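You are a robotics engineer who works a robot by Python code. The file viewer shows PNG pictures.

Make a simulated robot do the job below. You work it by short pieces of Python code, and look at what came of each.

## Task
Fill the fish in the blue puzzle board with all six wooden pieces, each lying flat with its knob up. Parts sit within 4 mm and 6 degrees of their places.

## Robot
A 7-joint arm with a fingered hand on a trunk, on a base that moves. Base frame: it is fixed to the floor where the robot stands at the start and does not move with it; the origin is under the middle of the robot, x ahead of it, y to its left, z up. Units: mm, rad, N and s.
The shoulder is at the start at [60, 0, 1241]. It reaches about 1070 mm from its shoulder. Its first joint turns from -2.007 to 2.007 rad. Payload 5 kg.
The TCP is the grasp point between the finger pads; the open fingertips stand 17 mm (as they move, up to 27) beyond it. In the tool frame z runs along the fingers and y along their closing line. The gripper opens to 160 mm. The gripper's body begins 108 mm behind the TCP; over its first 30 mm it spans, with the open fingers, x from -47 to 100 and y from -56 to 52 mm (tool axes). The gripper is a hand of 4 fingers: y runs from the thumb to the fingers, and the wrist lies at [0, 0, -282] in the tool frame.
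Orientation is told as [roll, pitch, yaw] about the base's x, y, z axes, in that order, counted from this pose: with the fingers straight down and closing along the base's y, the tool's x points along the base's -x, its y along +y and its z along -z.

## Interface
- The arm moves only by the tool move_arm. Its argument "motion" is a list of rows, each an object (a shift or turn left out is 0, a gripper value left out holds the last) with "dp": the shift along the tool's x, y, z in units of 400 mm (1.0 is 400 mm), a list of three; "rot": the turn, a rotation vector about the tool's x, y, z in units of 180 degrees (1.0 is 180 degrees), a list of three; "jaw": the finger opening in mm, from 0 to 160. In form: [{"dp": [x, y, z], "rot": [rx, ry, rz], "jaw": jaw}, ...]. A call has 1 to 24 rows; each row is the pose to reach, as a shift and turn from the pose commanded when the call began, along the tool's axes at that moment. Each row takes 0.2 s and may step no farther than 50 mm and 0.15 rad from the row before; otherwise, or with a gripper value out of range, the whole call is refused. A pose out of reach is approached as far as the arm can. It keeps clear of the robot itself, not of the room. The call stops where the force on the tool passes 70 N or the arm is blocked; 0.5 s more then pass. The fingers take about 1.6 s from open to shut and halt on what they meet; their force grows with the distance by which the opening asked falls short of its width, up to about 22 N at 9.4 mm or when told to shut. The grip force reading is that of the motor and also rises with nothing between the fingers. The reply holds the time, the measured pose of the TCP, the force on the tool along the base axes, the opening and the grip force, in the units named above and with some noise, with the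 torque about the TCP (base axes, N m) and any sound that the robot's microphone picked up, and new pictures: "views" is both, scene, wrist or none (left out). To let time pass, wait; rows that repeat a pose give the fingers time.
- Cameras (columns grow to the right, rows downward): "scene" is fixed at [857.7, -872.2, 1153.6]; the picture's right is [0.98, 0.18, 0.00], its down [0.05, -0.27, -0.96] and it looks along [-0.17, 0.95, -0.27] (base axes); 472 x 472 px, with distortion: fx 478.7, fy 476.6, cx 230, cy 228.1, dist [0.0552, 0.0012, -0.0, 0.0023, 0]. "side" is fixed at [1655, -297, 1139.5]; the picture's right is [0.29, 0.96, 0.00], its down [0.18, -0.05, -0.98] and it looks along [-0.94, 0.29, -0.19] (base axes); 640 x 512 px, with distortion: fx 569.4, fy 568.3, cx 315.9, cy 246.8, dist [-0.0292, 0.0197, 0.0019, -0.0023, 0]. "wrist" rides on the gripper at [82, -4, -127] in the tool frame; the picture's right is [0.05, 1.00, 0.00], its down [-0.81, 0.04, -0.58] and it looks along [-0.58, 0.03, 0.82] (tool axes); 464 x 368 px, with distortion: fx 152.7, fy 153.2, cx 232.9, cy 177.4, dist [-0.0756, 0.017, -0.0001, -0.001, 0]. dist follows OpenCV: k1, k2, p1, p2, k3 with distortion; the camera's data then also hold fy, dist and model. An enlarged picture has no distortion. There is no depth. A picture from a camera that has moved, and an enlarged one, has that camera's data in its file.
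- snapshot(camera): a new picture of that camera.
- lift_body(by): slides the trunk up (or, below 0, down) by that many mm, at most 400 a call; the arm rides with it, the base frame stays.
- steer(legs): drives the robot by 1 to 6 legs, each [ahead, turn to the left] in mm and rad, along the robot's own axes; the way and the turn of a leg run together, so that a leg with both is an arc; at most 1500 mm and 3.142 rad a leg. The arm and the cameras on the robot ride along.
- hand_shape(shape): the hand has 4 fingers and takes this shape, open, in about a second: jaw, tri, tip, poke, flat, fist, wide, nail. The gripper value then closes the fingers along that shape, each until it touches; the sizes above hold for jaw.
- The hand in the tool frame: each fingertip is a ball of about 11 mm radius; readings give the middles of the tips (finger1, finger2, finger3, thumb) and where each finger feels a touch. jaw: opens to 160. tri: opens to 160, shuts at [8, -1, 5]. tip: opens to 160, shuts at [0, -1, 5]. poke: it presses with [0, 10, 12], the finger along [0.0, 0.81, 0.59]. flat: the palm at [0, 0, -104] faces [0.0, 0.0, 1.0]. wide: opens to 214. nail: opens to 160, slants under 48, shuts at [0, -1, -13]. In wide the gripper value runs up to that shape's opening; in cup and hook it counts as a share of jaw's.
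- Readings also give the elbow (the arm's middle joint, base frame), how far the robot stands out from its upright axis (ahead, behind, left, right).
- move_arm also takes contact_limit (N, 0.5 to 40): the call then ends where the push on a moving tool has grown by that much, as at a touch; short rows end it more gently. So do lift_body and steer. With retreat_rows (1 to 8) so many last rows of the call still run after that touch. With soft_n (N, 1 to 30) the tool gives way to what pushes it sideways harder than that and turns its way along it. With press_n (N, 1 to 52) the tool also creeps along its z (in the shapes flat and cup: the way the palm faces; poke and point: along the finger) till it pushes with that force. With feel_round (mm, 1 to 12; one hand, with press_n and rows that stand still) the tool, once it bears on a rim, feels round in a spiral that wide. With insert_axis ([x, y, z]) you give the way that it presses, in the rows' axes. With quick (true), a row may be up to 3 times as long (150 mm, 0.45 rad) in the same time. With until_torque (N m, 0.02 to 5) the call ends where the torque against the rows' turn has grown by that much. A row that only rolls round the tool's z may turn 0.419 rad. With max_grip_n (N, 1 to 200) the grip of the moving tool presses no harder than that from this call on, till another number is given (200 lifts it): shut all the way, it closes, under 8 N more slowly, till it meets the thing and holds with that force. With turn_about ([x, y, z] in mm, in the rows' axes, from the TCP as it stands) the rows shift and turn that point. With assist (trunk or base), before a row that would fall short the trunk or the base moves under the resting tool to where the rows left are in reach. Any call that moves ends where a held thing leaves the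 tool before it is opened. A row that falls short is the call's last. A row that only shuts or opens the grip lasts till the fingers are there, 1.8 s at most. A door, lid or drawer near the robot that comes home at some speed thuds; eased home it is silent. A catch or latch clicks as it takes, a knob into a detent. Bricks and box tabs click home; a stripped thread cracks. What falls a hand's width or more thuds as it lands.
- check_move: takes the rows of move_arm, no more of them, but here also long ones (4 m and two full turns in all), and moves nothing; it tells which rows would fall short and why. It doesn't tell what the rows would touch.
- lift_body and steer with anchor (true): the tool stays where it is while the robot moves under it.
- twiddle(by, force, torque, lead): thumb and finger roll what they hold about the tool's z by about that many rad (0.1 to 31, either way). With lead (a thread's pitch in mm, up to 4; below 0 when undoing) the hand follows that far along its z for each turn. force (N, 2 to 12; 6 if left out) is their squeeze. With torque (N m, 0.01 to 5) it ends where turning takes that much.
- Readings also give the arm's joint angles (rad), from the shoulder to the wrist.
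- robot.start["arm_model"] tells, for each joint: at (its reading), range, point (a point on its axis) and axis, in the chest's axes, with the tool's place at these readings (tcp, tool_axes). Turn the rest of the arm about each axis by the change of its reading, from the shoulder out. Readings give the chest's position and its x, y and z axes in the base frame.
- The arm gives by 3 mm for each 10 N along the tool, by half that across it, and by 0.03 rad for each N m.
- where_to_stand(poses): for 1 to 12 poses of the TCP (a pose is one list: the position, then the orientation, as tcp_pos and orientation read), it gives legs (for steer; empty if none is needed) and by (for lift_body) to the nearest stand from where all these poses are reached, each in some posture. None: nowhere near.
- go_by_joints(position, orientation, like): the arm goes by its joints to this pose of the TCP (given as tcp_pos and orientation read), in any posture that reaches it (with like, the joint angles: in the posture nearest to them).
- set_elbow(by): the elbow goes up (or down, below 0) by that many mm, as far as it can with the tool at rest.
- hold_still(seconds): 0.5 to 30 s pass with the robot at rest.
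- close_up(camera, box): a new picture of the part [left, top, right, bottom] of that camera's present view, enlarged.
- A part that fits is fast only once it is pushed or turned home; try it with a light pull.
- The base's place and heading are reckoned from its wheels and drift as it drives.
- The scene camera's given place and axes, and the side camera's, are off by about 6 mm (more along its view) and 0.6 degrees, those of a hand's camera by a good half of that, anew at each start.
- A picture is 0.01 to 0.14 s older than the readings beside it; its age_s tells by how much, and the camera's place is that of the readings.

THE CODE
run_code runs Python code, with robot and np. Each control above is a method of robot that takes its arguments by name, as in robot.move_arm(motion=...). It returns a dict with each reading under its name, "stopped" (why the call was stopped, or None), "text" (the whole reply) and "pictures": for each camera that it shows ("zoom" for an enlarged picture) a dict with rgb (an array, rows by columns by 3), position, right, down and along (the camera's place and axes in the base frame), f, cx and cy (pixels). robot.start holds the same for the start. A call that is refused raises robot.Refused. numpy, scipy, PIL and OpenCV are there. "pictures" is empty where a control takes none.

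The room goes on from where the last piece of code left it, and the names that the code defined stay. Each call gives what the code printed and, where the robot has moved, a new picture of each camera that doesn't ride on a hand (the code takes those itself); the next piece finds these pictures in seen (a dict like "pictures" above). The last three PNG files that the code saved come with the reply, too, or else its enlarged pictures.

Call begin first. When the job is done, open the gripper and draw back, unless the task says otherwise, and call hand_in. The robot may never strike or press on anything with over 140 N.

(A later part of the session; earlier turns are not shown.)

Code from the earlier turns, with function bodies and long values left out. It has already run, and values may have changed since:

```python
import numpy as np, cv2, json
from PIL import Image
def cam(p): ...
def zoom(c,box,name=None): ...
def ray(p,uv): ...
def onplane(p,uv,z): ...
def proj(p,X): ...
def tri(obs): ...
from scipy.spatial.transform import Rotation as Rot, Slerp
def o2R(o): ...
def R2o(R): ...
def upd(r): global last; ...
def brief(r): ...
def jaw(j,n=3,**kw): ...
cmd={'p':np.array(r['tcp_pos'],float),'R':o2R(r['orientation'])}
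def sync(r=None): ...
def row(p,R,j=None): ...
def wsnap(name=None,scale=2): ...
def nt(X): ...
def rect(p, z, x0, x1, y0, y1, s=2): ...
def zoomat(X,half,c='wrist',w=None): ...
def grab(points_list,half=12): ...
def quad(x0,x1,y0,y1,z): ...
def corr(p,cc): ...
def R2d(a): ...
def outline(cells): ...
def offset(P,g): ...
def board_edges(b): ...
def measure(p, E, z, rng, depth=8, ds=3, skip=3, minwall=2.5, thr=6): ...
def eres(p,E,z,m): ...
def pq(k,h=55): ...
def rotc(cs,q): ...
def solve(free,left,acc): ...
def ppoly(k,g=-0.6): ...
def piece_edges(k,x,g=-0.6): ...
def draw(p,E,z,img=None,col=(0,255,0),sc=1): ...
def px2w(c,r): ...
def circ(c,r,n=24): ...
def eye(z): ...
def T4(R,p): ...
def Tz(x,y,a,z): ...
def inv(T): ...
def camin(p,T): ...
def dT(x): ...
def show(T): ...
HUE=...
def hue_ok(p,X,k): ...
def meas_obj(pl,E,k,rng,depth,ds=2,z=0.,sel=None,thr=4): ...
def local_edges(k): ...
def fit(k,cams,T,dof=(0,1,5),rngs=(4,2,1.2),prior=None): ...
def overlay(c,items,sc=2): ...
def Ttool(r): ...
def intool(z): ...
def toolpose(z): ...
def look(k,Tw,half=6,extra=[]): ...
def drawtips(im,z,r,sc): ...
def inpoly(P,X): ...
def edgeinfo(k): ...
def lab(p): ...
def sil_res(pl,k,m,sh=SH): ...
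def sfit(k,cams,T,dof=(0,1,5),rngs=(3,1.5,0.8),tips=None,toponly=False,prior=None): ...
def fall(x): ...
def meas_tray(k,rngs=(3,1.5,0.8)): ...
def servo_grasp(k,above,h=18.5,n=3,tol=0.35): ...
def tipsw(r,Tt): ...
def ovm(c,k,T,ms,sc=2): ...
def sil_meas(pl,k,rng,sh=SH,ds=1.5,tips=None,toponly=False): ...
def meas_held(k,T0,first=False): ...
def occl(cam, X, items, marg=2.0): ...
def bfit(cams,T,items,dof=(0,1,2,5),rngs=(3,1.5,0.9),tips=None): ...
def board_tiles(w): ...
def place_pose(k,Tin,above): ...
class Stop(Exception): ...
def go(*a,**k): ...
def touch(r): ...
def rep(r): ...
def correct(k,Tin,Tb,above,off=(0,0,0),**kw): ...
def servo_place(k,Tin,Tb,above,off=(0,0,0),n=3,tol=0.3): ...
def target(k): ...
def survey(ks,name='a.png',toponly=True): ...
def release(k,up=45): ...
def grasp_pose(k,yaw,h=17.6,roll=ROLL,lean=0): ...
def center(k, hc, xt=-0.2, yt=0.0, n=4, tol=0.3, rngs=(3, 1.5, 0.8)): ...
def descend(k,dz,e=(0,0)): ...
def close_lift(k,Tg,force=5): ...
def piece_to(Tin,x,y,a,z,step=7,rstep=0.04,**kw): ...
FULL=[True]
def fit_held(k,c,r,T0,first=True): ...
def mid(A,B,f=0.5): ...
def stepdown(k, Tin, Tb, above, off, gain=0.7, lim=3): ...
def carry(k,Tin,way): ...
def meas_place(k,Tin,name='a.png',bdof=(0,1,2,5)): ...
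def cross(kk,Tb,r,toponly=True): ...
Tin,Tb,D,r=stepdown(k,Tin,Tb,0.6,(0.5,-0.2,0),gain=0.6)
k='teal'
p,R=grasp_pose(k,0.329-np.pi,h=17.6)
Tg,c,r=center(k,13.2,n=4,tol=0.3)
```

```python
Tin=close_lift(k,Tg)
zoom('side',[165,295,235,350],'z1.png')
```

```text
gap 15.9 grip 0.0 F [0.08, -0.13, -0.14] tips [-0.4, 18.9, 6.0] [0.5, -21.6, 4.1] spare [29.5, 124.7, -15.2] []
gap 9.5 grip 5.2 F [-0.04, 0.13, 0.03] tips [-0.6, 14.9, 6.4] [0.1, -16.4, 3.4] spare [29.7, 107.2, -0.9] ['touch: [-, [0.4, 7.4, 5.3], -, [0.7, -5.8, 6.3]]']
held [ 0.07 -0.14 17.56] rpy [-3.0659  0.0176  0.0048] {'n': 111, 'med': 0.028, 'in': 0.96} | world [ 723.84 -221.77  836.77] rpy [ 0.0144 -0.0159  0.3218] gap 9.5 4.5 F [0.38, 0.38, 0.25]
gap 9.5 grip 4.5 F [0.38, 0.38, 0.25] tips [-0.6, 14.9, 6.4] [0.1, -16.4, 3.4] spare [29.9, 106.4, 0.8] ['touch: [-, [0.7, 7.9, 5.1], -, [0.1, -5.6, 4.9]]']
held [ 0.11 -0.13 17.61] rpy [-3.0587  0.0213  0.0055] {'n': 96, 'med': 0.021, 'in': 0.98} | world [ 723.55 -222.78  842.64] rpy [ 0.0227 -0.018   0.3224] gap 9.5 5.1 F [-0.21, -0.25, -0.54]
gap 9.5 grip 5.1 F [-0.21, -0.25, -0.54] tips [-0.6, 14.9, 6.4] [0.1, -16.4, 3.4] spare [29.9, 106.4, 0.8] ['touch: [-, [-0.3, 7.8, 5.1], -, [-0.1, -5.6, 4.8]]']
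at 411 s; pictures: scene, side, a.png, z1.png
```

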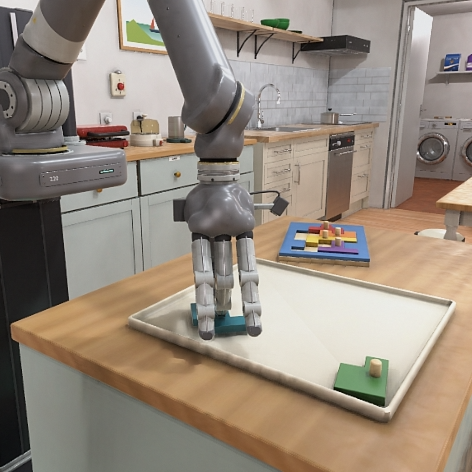

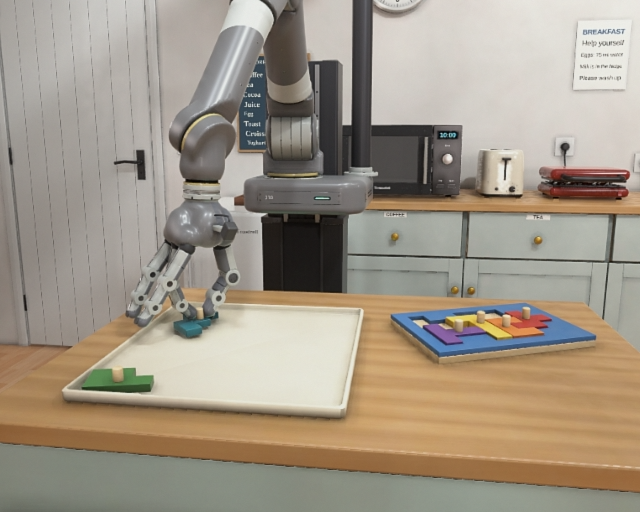

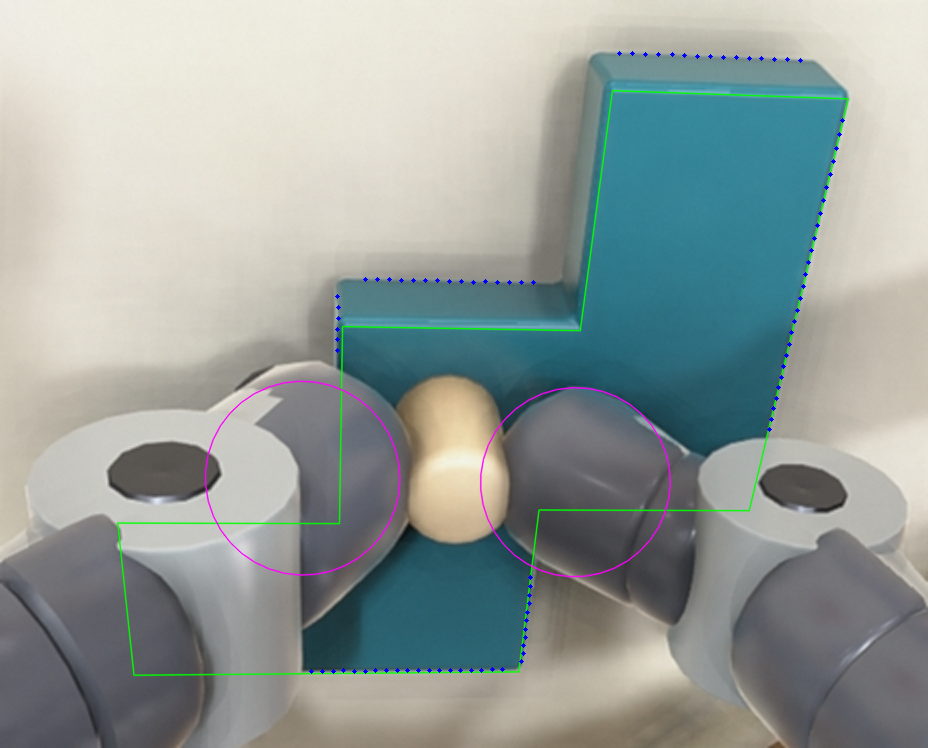

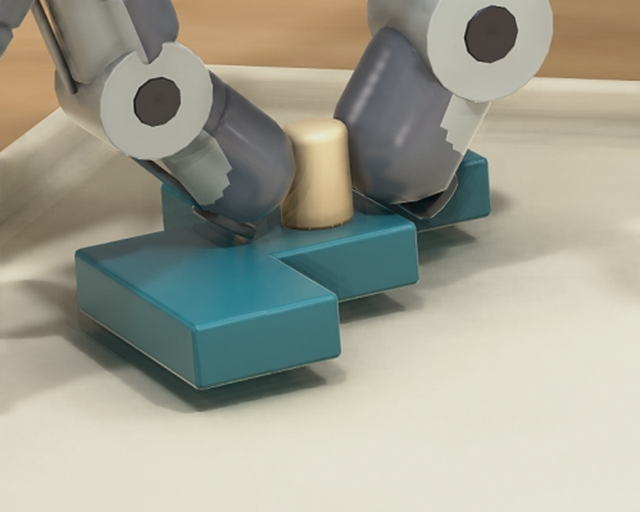

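```python
Tin=carry(k,Tin,[(728,-215,0.33,856),(770,-160,0.8,856),(805,-95,1.25,856),(830,-20,1.53,858),(845,60,1.53,861),(850,120,1.53,861)])
FULL[0]=True
Tin,c,r,ms=meas_held(k,Tin)
p,R=place_pose(k,Tin,17)
r=go(p+[0,-1,0],R,step=5,rstep=0.03,hold=2)
Tin,Tb,D,r=meas_place(k,Tin);rep(r)
cross('yellow',Tb,r,False)
zoom('scene',[280,200,380,275],'z1.png')
```

```text
held [ 0.12 -0.14 17.61] rpy [-3.0587  0.0213  0.0059] {'n': 100, 'med': 0.005, 'in': 0.95} | world [ 728.4  -215.31  857.39] rpy [ 0.0036 -0.0039  0.329 ] gap 9.5 4.6 F [-0.25, 0.24, -0.33]
      ['touch: [-, [0.2, 7.2, 5.2], -, [0.1, -6.1, 5.3]]']
held [ 0.13 -0.11 17.61] rpy [-3.0587  0.0214  0.0048] {'n': 108, 'med': 0.037, 'in': 0.96} | world [ 770.85 -159.88  855.64] rpy [ 0.001  -0.0026  0.7986] gap 9.5 5.0 F [-0.18, 0.28, 0.16]
      ['touch: [-, [0.0, 6.4, 5.1], -, [0.5, -6.4, 4.7]]']
held [ 0.18 -0.13 17.61] rpy [-3.0587  0.0213  0.0055] {'n': 108, 'med': 0.025, 'in': 0.97} | world [804.2  -95.24 856.55] rpy [0.0023 0.0037 1.2469] gap 9.5 5.3 F [0.44, -0.11, -0.35]
      ['touch: [-, [-0.4, 5.6, 4.8], -, [-0.1, -5.7, 5.2]]']
held [ 0.18 -0.11 17.61] rpy [-3.0587  0.0213  0.0056] {'n': 103, 'med': 0.035, 'in': 0.99} | world [830.24 -19.71 858.57] rpy [ 0.0019 -0.0021  1.5266] gap 9.5 4.8 F [0.11, 0.33, -0.14]
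      ['touch: [-, [-0.3, 6.8, 5.4], -, [0.1, -6.7, 5.1]]']
held [ 0.2  -0.09 17.61] rpy [-3.0587  0.0213  0.0057] {'n': 108, 'med': 0.042, 'in': 1.0} | world [845.61  61.39 862.23] rpy [ 0.     -0.0041  1.5274] gap 9.5 4.7 F [0.25, -0.31, -0.38]
      ['touch: [-, [0.5, 6.9, 4.9], -, [-0.3, -6.3, 5.0]]']
held [ 0.12 -0.04 17.62] rpy [-3.0587  0.0215  0.004 ] {'n': 94, 'med': 0.051, 'in': 0.91} | world [849.66 121.   862.36] rpy [ 0.0009 -0.0011  1.5296] gap 9.5 5.1 F [0.02, 0.37, -0.08]
      ['touch: [-, [-0.4, 7.0, 4.9], -, [-0.2, -5.4, 4.3]]']
held [ 0.21 -0.47 17.39] rpy [-3.0813  0.0301  0.0022] {'n': 92, 'med': 0.022, 'in': 0.9} | world [849.25 121.12 862.65] rpy [-0.0219 -0.0097  1.5321] gap 8.7 5.2 F [-0.18, 0.08, -0.88]
held [ 1.01  1.66 21.31] rpy [-3.0298 -0.0971  0.0525] {'n': 89, 'med': 0.115, 'in': 0.83} | world [858.01 155.74 856.95] rpy [0.0473 0.1161 1.4711] gap 8.6 5.3 F [-0.24, -0.26, -0.48]
board [885.56 225.35 838.  ] rpy [ 0.      0.     -0.0424] {'n': 287, 'med': 0.106, 'in': 0.83} 
  piece minus target (board axes): [ 3.43 -0.72 13.95] rpy [-0.1162  0.047  -0.0628]
gap 8.6 grip 5.3 F [-0.24, -0.26, -0.48] tips [0.2, 14.2, 5.3] [0.1, -16.4, 3.4] spare [29.9, 106.4, 0.8] ['touch: [-, [0.3, 5.6, 5.8], -, [0.3, -7.8, 5.2]]']
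  cross yellow off [ 0.11 -0.24] 0.0112 was [-0.13 -0.15] {'n': 203, 'med': 0.096, 'in': 0.98}
at 432 s; pictures: scene, side, a.png, z1.png
```

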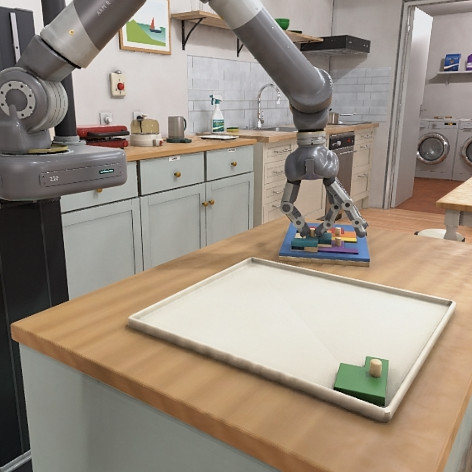

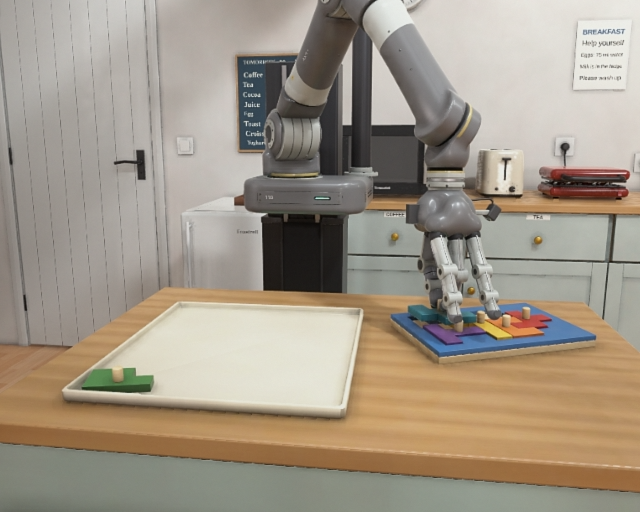

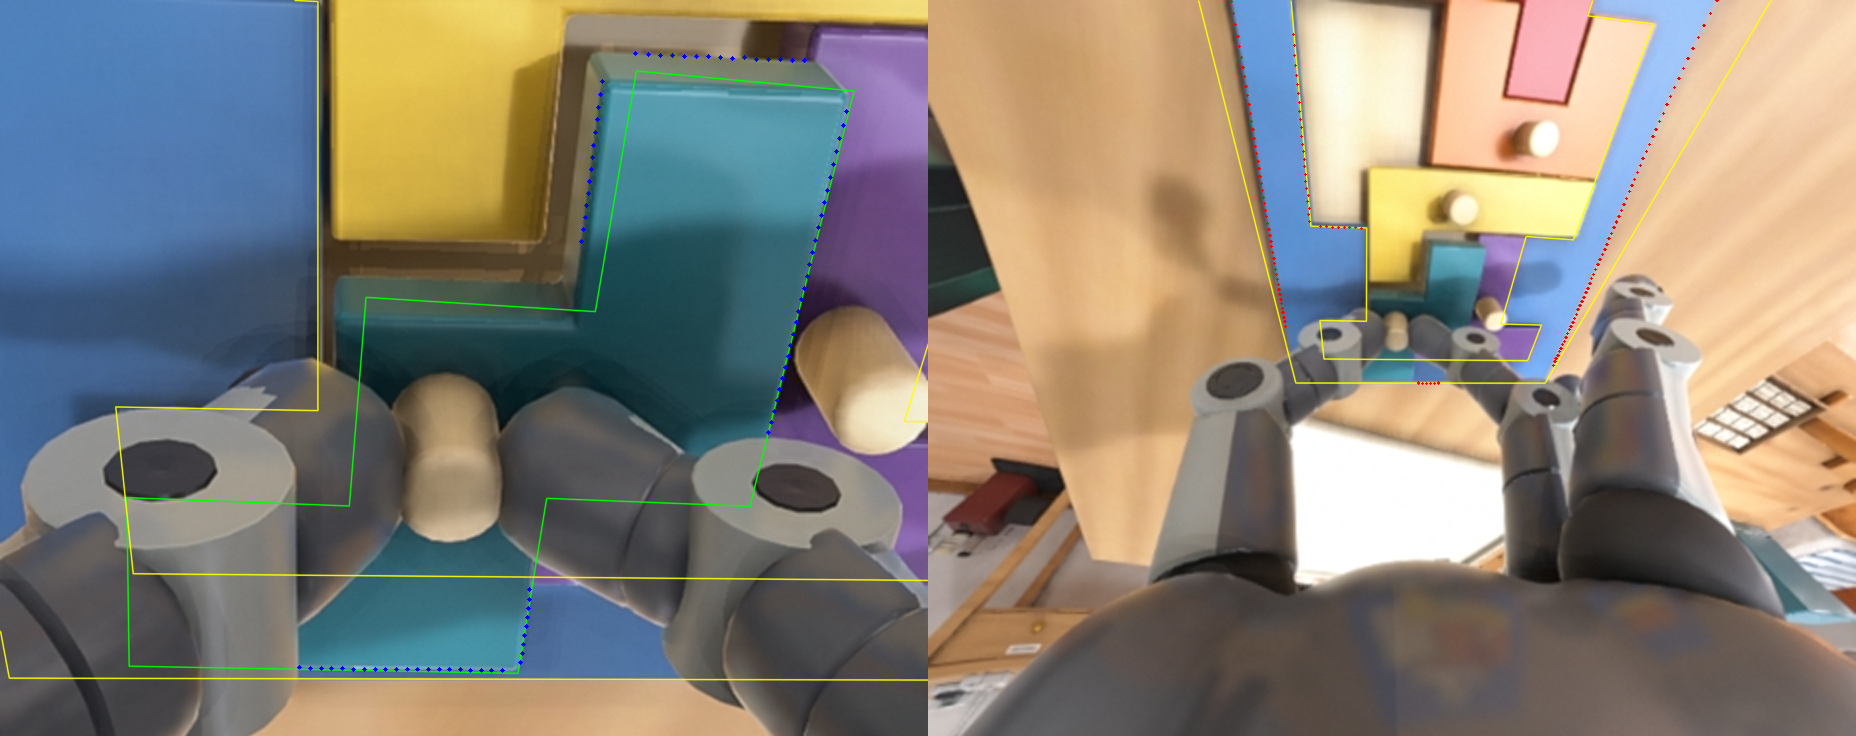

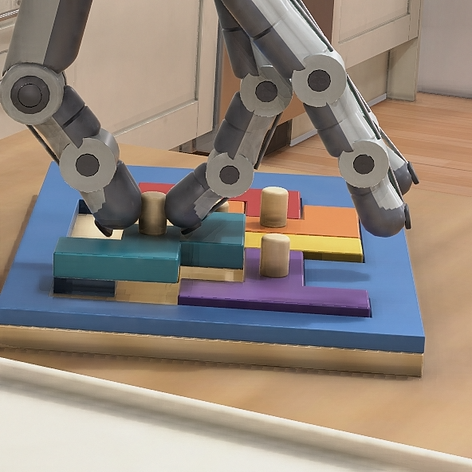

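```python
HUE['teal']=(185,24,.12)
Tref=T4(Rot.from_euler('xyz',[-3.078,0.027,0.003]).as_matrix(),[0.19,-0.42,17.45])
def fit_held(k,c,r,T0,first=True):
    tips=tipsw(r,np.eye(4))
    T,info,ms=sfit(k,[c],T0,dof=(0,1,5),rngs=(1.3,0.7),tips=tips)
    if FULL[0]:
        def prior(T2):
            D=inv(T0)@T2;return np.r_[Rot.from_matrix(D[:3,:3]).as_rotvec()[:2]*4,D[2,3]*0.1]
        T,info,ms=sfit(k,[c],T,dof=(0,1,2,3,4,5),rngs=(0.8,0.6),tips=tips,prior=prior)
    return T,info,ms
FULL[0]=True
T2,c,r,ms=meas_held(k,Tref)
FULL[0]=False
Tin,Tb,D,r=meas_place(k,Tref)
```

```text
held [ 0.25 -0.5  17.38] rpy [-3.0891  0.0259  0.0014] {'n': 92, 'med': 0.007, 'in': 1.0} | world [855.68 155.16 860.76] rpy [-0.0105 -0.0034  1.5299] gap 8.6 5.3 F [0.04, -0.05, 0.04]
held [ 0.18 -0.36 17.45] rpy [-3.078   0.027   0.0031] {'n': 89, 'med': 0.042, 'in': 1.0} | world [855.72 155.08 860.69] rpy [ 0.0005 -0.0046  1.5283] gap 8.6 5.1 F [0.25, -0.18, -0.04]
board [885.54 225.39 837.98] rpy [ 0.      0.     -0.0423] {'n': 287, 'med': 0.104, 'in': 0.82} 
  piece minus target (board axes): [ 1.18 -1.5  17.71] rpy [ 0.0046  0.0005 -0.0002]
at 433 s; pictures: scene, side, a.png
```

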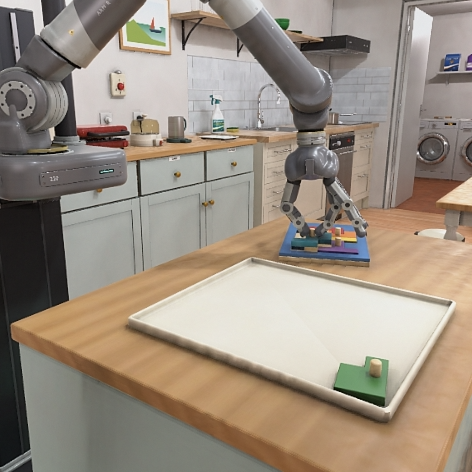

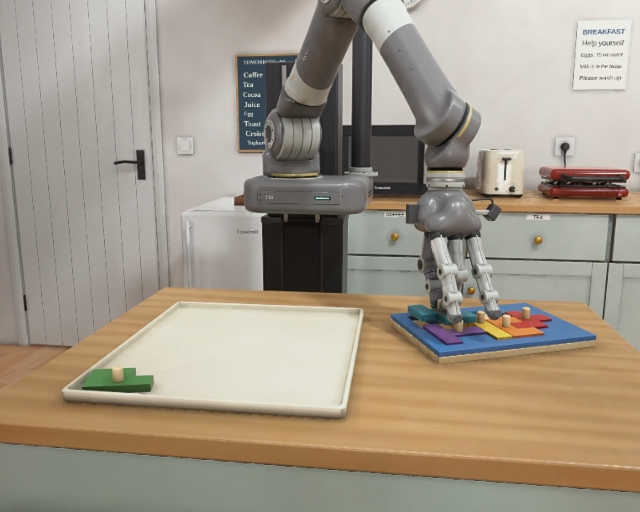

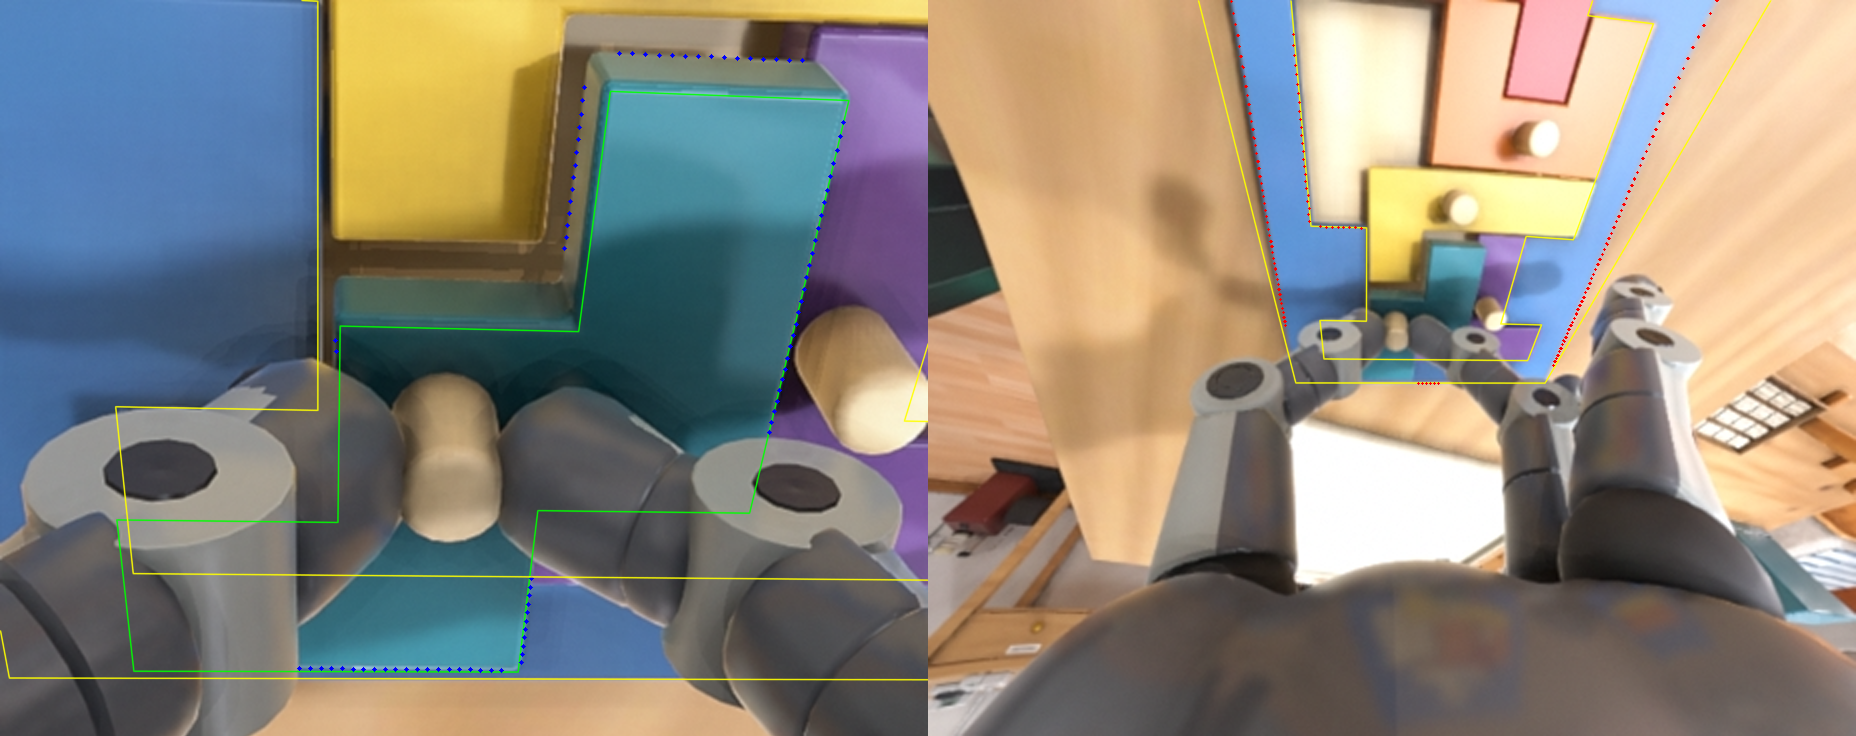

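```python
Tin=mid(Tin,T2,0.7)
off=(0.35,0.0,0)
Tin,Tb,D,r=stepdown(k,Tin,Tb,15.5,off,gain=0.8)
Tin,Tb,D,r=stepdown(k,Tin,Tb,14,off,gain=0.6)
for it in range(4):
    Tin,Tb,D,r=stepdown(k,Tin,Tb,13,off,gain=0.5)
    if abs(D[0,3]-off[0])<0.5 and abs(D[1,3]-off[1])<0.25 and abs(Rot.from_matrix(D[:3,:3]).as_rotvec()[2])<0.005: break
```

```text
held [ 0.23 -0.45 17.4 ] rpy [-3.0858  0.0262  0.0018] {'n': 85, 'med': 0.033, 'in': 0.82} | world [854.84 157.27 858.33] rpy [-0.001   0.0076  1.5302] gap 8.6 5.1 F [0.17, -0.03, -0.28]
board [886.24 225.98 838.23] rpy [-0.      0.     -0.0414] {'n': 293, 'med': 0.086, 'in': 0.88} 
  piece minus target (board axes): [-0.53  0.06 15.1 ] rpy [-0.0076 -0.001   0.0008]
    ['touch: [-, [-0.2, 5.8, 6.6], -, [0.2, -7.4, 4.0]]']
held [ 0.24 -0.45 17.4 ] rpy [-3.0858  0.0262  0.0018] {'n': 85, 'med': 0.034, 'in': 0.82} | world [854.11 157.09 856.69] rpy [ 0.0016 -0.0007  1.5312] gap 8.6 5.0 F [-0.05, -0.07, -0.26]
board [885.18 225.41 837.27] rpy [ 0.      0.     -0.0401] {'n': 299, 'med': 0.082, 'in': 0.84} 
  piece minus target (board axes): [-0.31  0.48 14.42] rpy [0.0007 0.0016 0.0006]
    ['touch: [-, [0.3, 6.1, 5.7], -, [-0.7, -6.6, 4.6]]']
held [ 0.25 -0.44 17.4 ] rpy [-3.0857  0.0262  0.0025] {'n': 80, 'med': 0.009, 'in': 0.96} | world [855.7  158.43 856.31] rpy [ 0.0016 -0.0017  1.5303] gap 8.6 5.0 F [0.08, -0.12, 0.02]
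board [885.61 226.43 838.37] rpy [ 0.      0.     -0.0411] {'n': 293, 'med': 0.106, 'in': 0.84} 
  piece minus target (board axes): [ 0.92  0.83 12.94] rpy [0.0017 0.0016 0.0006]
    ['touch: [-, [-0.1, 5.7, 5.5], -, [0.2, -7.1, 5.3]]']
held [ 0.44 -0.79 17.38] rpy [-3.086   0.0267 -0.0069] {'n': 77, 'med': 0.068, 'in': 0.96} | world [854.53 157.23 855.32] rpy [ 0.0011 -0.0016  1.5398] gap 7.4 4.3 F [-0.2, -0.11, -0.61]
board [885.38 225.92 837.95] rpy [ 0.      0.     -0.0405] {'n': 294, 'med': 0.094, 'in': 0.84} 
  piece minus target (board axes): [-0.04  0.12 12.37] rpy [0.0016 0.0011 0.0095]
    ['touch: [-, [0.1, 6.9, 5.9], -, [0.2, -5.6, 4.4]]']
held [ 0.25 -0.4  17.4 ] rpy [-3.0858  0.0264 -0.0008] {'n': 75, 'med': 0.026, 'in': 0.96} | world [854.71 157.05 855.72] rpy [ 0.0027 -0.0001  1.5257] gap 8.1 5.0 F [-0.06, -0.09, -0.34]
board [884.86 225.81 837.52] rpy [ 0.      0.     -0.0395] {'n': 317, 'med': 0.113, 'in': 0.81} 
  piece minus target (board axes): [ 0.59  0.11 13.21] rpy [ 0.0001  0.0027 -0.0056]
    ['touch: [-, [0.5, 5.3, 6.3], -, [0.3, -6.0, 5.0]]']
held [ 0.26 -0.36 17.41] rpy [-3.0858  0.0264 -0.0009] {'n': 83, 'med': 0.047, 'in': 0.94} | world [854.68 156.21 856.23] rpy [-0.0006  0.0007  1.5254] gap 8.1 5.0 F [0.3, -0.6, -0.4]
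board [884.74 225.77 838.51] rpy [ 0.      0.     -0.0394] {'n': 312, 'med': 0.103, 'in': 0.77} 
  piece minus target (board axes): [ 0.71 -0.69 12.72] rpy [-0.0007 -0.0006 -0.006 ]
    ['touch: [-, [-0.2, 5.8, 6.5], -, [-0.3, -6.0, 5.3]]']
at 442 s; pictures: scene, side, a.png
```

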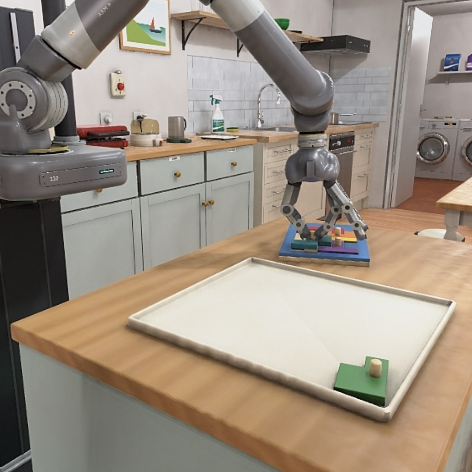

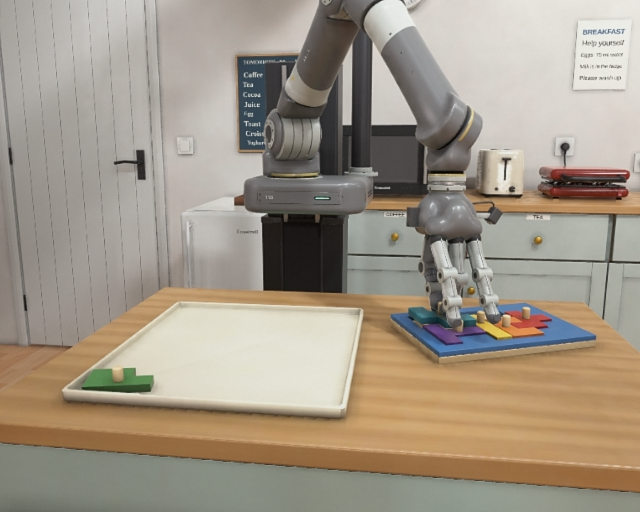

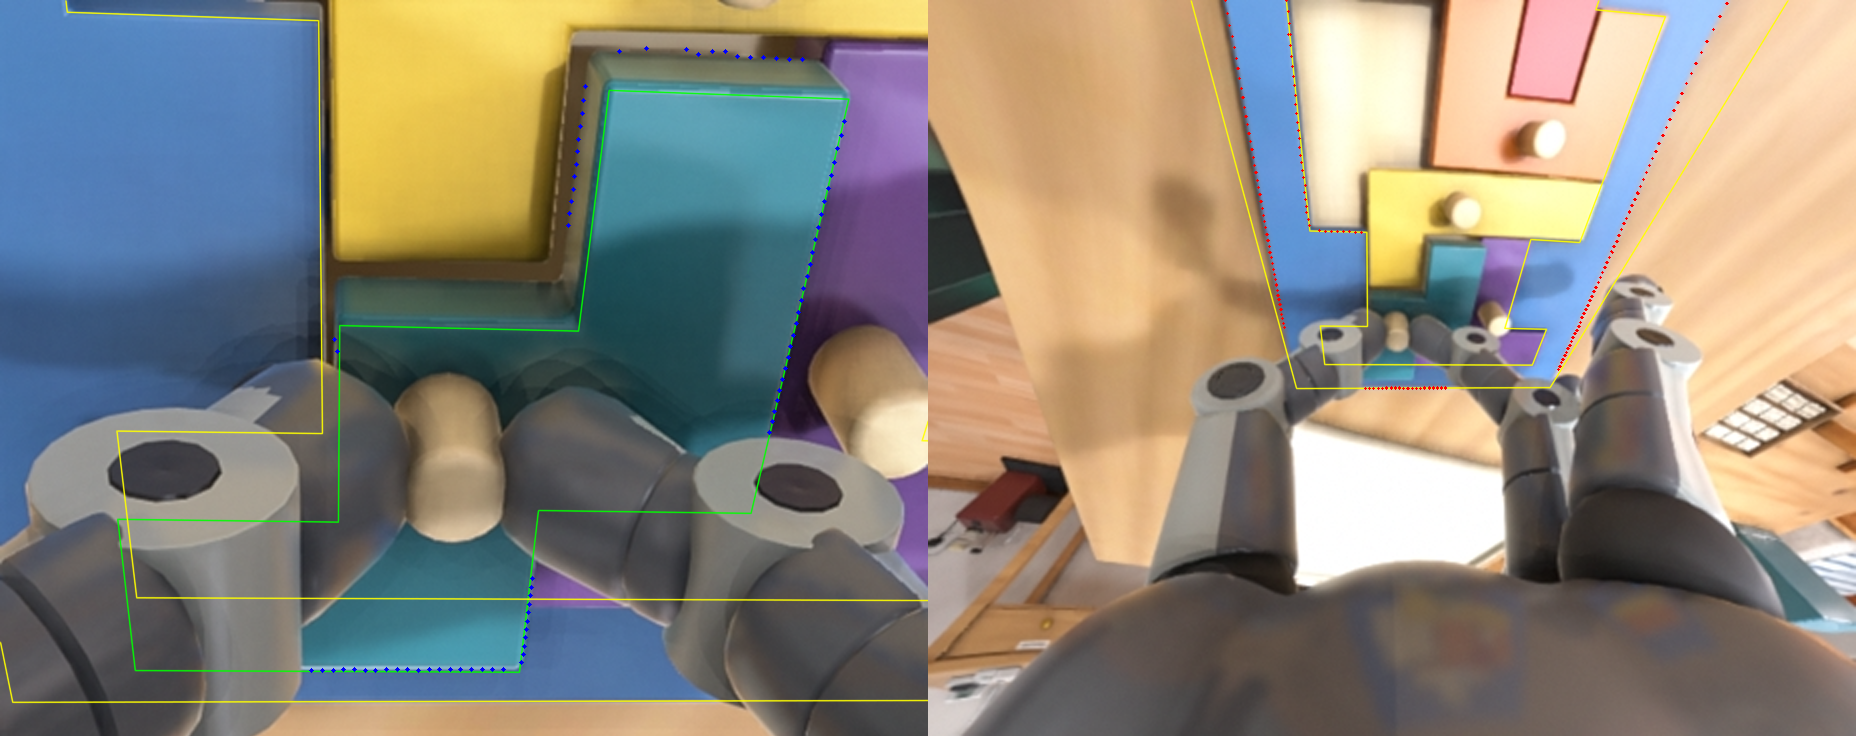

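```python
Tpre=Tin.copy()
Tin,Tb,D,r=stepdown(k,Tin,Tb,9.6,off,gain=0.55,lim=2)
FULL[0]=True;T2,c,r,ms=meas_held(k,Tin);FULL[0]=False
zoom('scene',[285,210,360,270],'z1.png');zoom('side',[400,285,490,350],'z2.png')
```

```text
held [ 0.18  0.12 17.43] rpy [-3.086   0.0268 -0.0082] {'n': 71, 'med': 0.035, 'in': 0.97} | world [854.43 157.43 854.66] rpy [ 0.0021 -0.001   1.5393] gap 8.5 5.1 F [-0.16, 0.08, -0.07]
board [884.9  226.87 838.3 ] rpy [-0.      0.     -0.0423] {'n': 288, 'med': 0.085, 'in': 0.83} 
  piece minus target (board axes): [ 0.49 -0.67 11.36] rpy [0.001  0.0021 0.0107]
    ['touch: [-, [-0.8, 5.7, 5.7], -, [0.3, -7.0, 5.7]]']
held [ 0.38  0.23 17.48] rpy [-3.0932  0.0173 -0.0046] {'n': 77, 'med': 0.014, 'in': 0.97} | world [854.54 157.52 854.52] rpy [-0.005   0.0083  1.5352] gap 9.3 5.4 F [-0.23, 0.15, 0.59]
at 444 s; pictures: scene, side, a.png, z1.png, z2.png
```

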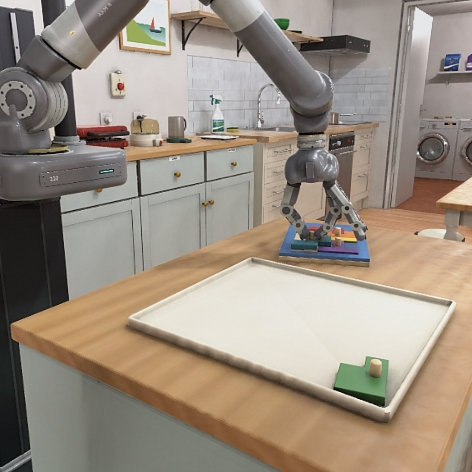

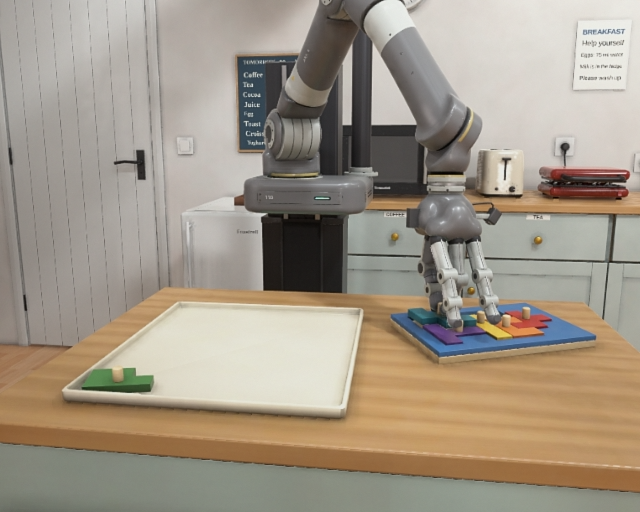

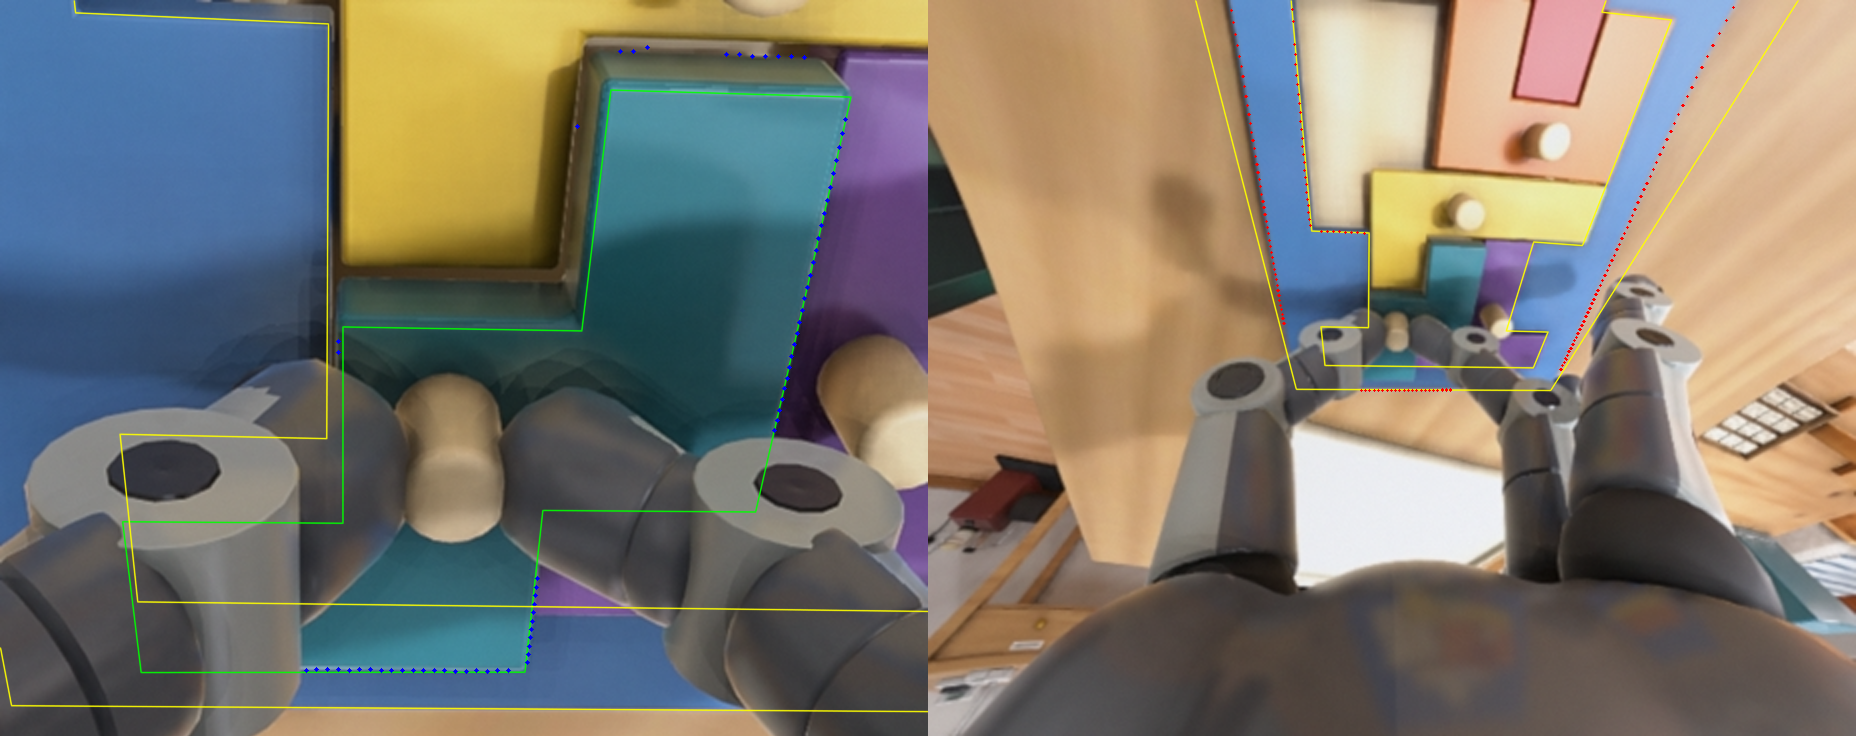

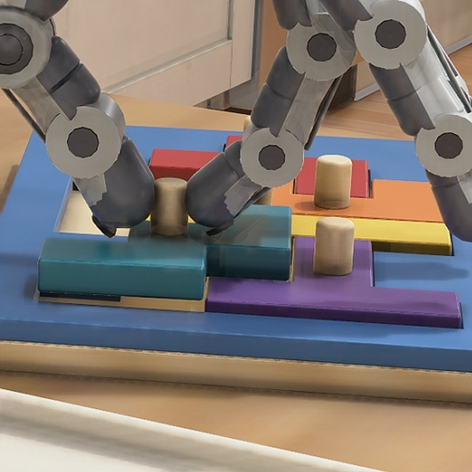

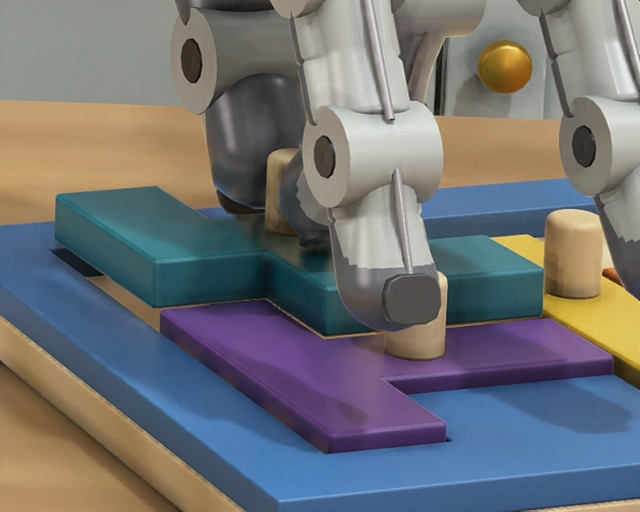

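```python
Wn=T4(cmd['R'],cmd['p'])
r=go(cmd['p']+[-0.1,0.7,0.3],Rot.from_rotvec([0,0,-0.003]).as_matrix()@cmd['R'],hold=3,contact_limit=2.5)
Tin,Tb,D,r=meas_place(k,Tin);rep(r)
zoom('side',[400,285,490,350],'z2.png')
```

```text
held [ 0.28  0.03 17.43] rpy [-3.0858  0.0263 -0.0005] {'n': 82, 'med': 0.027, 'in': 1.0} | world [855.11 158.45 853.92] rpy [ 0.0017 -0.0004  1.5328] gap 9.3 5.2 F [0.18, -0.33, -0.29]
board [885.59 227.21 838.01] rpy [-0.      0.     -0.0409] {'n': 315, 'med': 0.093, 'in': 0.83} 
  piece minus target (board axes): [ 0.35  0.05 10.9 ] rpy [0.0004 0.0017 0.0028]
gap 9.3 grip 5.2 F [0.18, -0.33, -0.29] tips [-0.6, 15.4, 6.1] [0.1, -16.4, 3.4] spare [29.9, 106.4, 0.8] ['touch: [-, [0.1, 7.2, 4.9], -, [-0.6, -6.3, 4.8]]']
at 446 s; pictures: scene, side, a.png, z2.png
```

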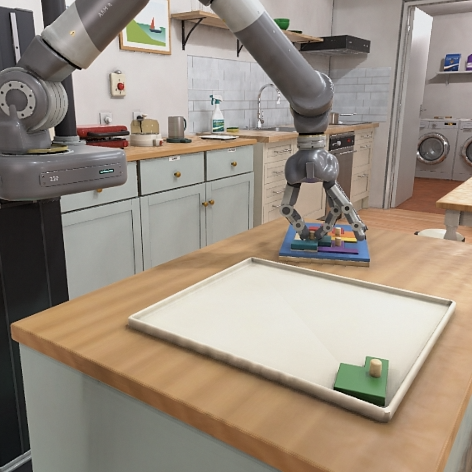

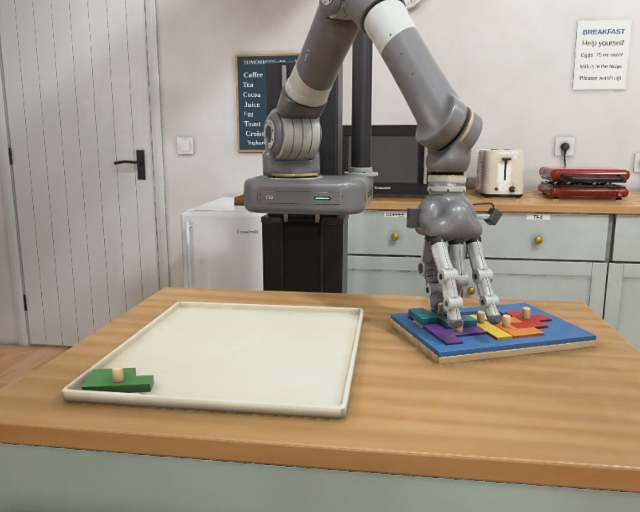

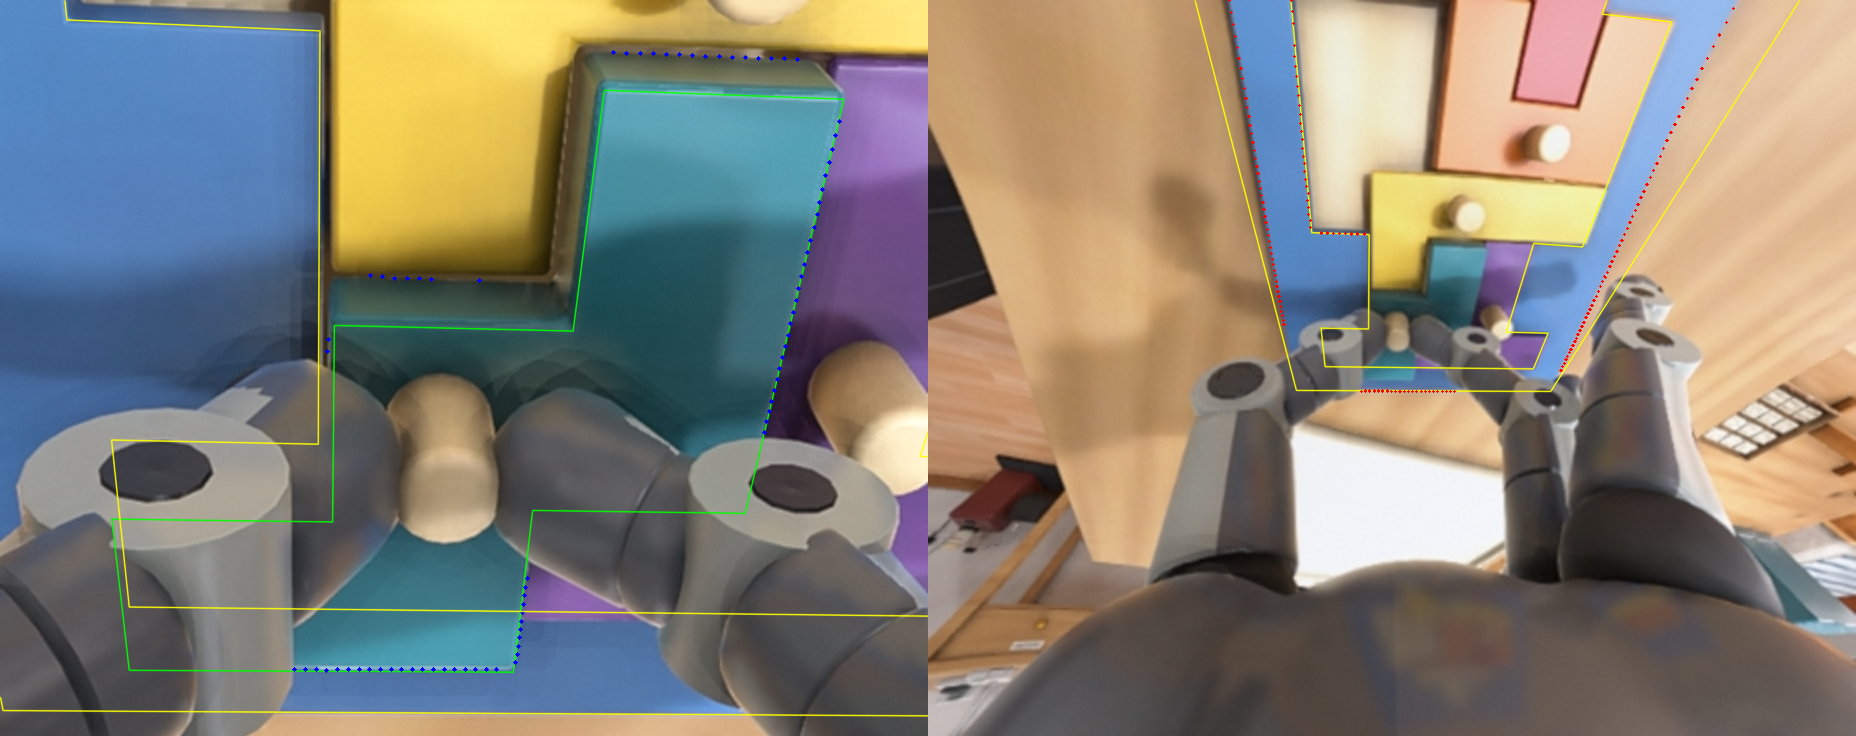

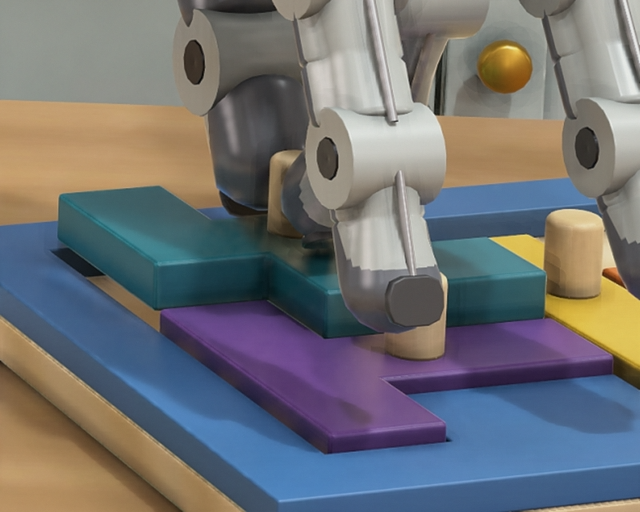

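```python
r=go(cmd['p']+[0,0,-1.5],step=0.8,hold=2,contact_limit=2)
Tin,Tb,D,r=meas_place(k,Tin);rep(r)
if abs(np.array(r['mean force'])).max()<1.0:
    Tin,Tb,D,r=stepdown(k,Tin,Tb,4.5,(0.2,0,0),gain=0.4,lim=2)
zoom('scene',[285,210,360,270],'z1.png');zoom('side',[400,285,490,350],'z2.png')
```

```text
held [ 0.26  0.04 17.43] rpy [-3.0858  0.0263 -0.0004] {'n': 70, 'med': 0.029, 'in': 0.93} | world [854.64 157.71 853.61] rpy [ 0.0015 -0.0016  1.5326] gap 9.3 5.2 F [-0.38, 0.58, -0.23]
board [885.01 226.44 839.06] rpy [ 0.      0.     -0.0411] {'n': 308, 'med': 0.095, 'in': 0.87} 
  piece minus target (board axes): [0.48 0.07 9.55] rpy [0.0016 0.0015 0.0029]
gap 9.3 grip 5.2 F [-0.38, 0.58, -0.23] tips [-0.6, 15.4, 6.1] [0.1, -16.4, 3.4] spare [29.9, 106.4, 0.8] ['touch: [-, [-0.9, 6.2, 5.3], -, [0.5, -6.5, 5.1]]']
held [ 0.11  0.03 17.43] rpy [-3.0859  0.0266 -0.0046] {'n': 74, 'med': 0.047, 'in': 1.0} | world [854.77 157.19 848.33] rpy [0.0018 0.001  1.5378] gap 9.3 4.9 F [-0.22, -0.06, 0.06]
board [884.98 225.66 838.59] rpy [ 0.      0.     -0.0394] {'n': 308, 'med': 0.101, 'in': 0.78} 
  piece minus target (board axes): [0.5  0.4  4.75] rpy [-0.001   0.0018  0.0063]
    ['touch: [-, [0.0, 6.5, 6.2], -, [0.0, -5.5, 4.8]]']
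at 449 s; pictures: scene, side, a.png, z1.png, z2.png
```

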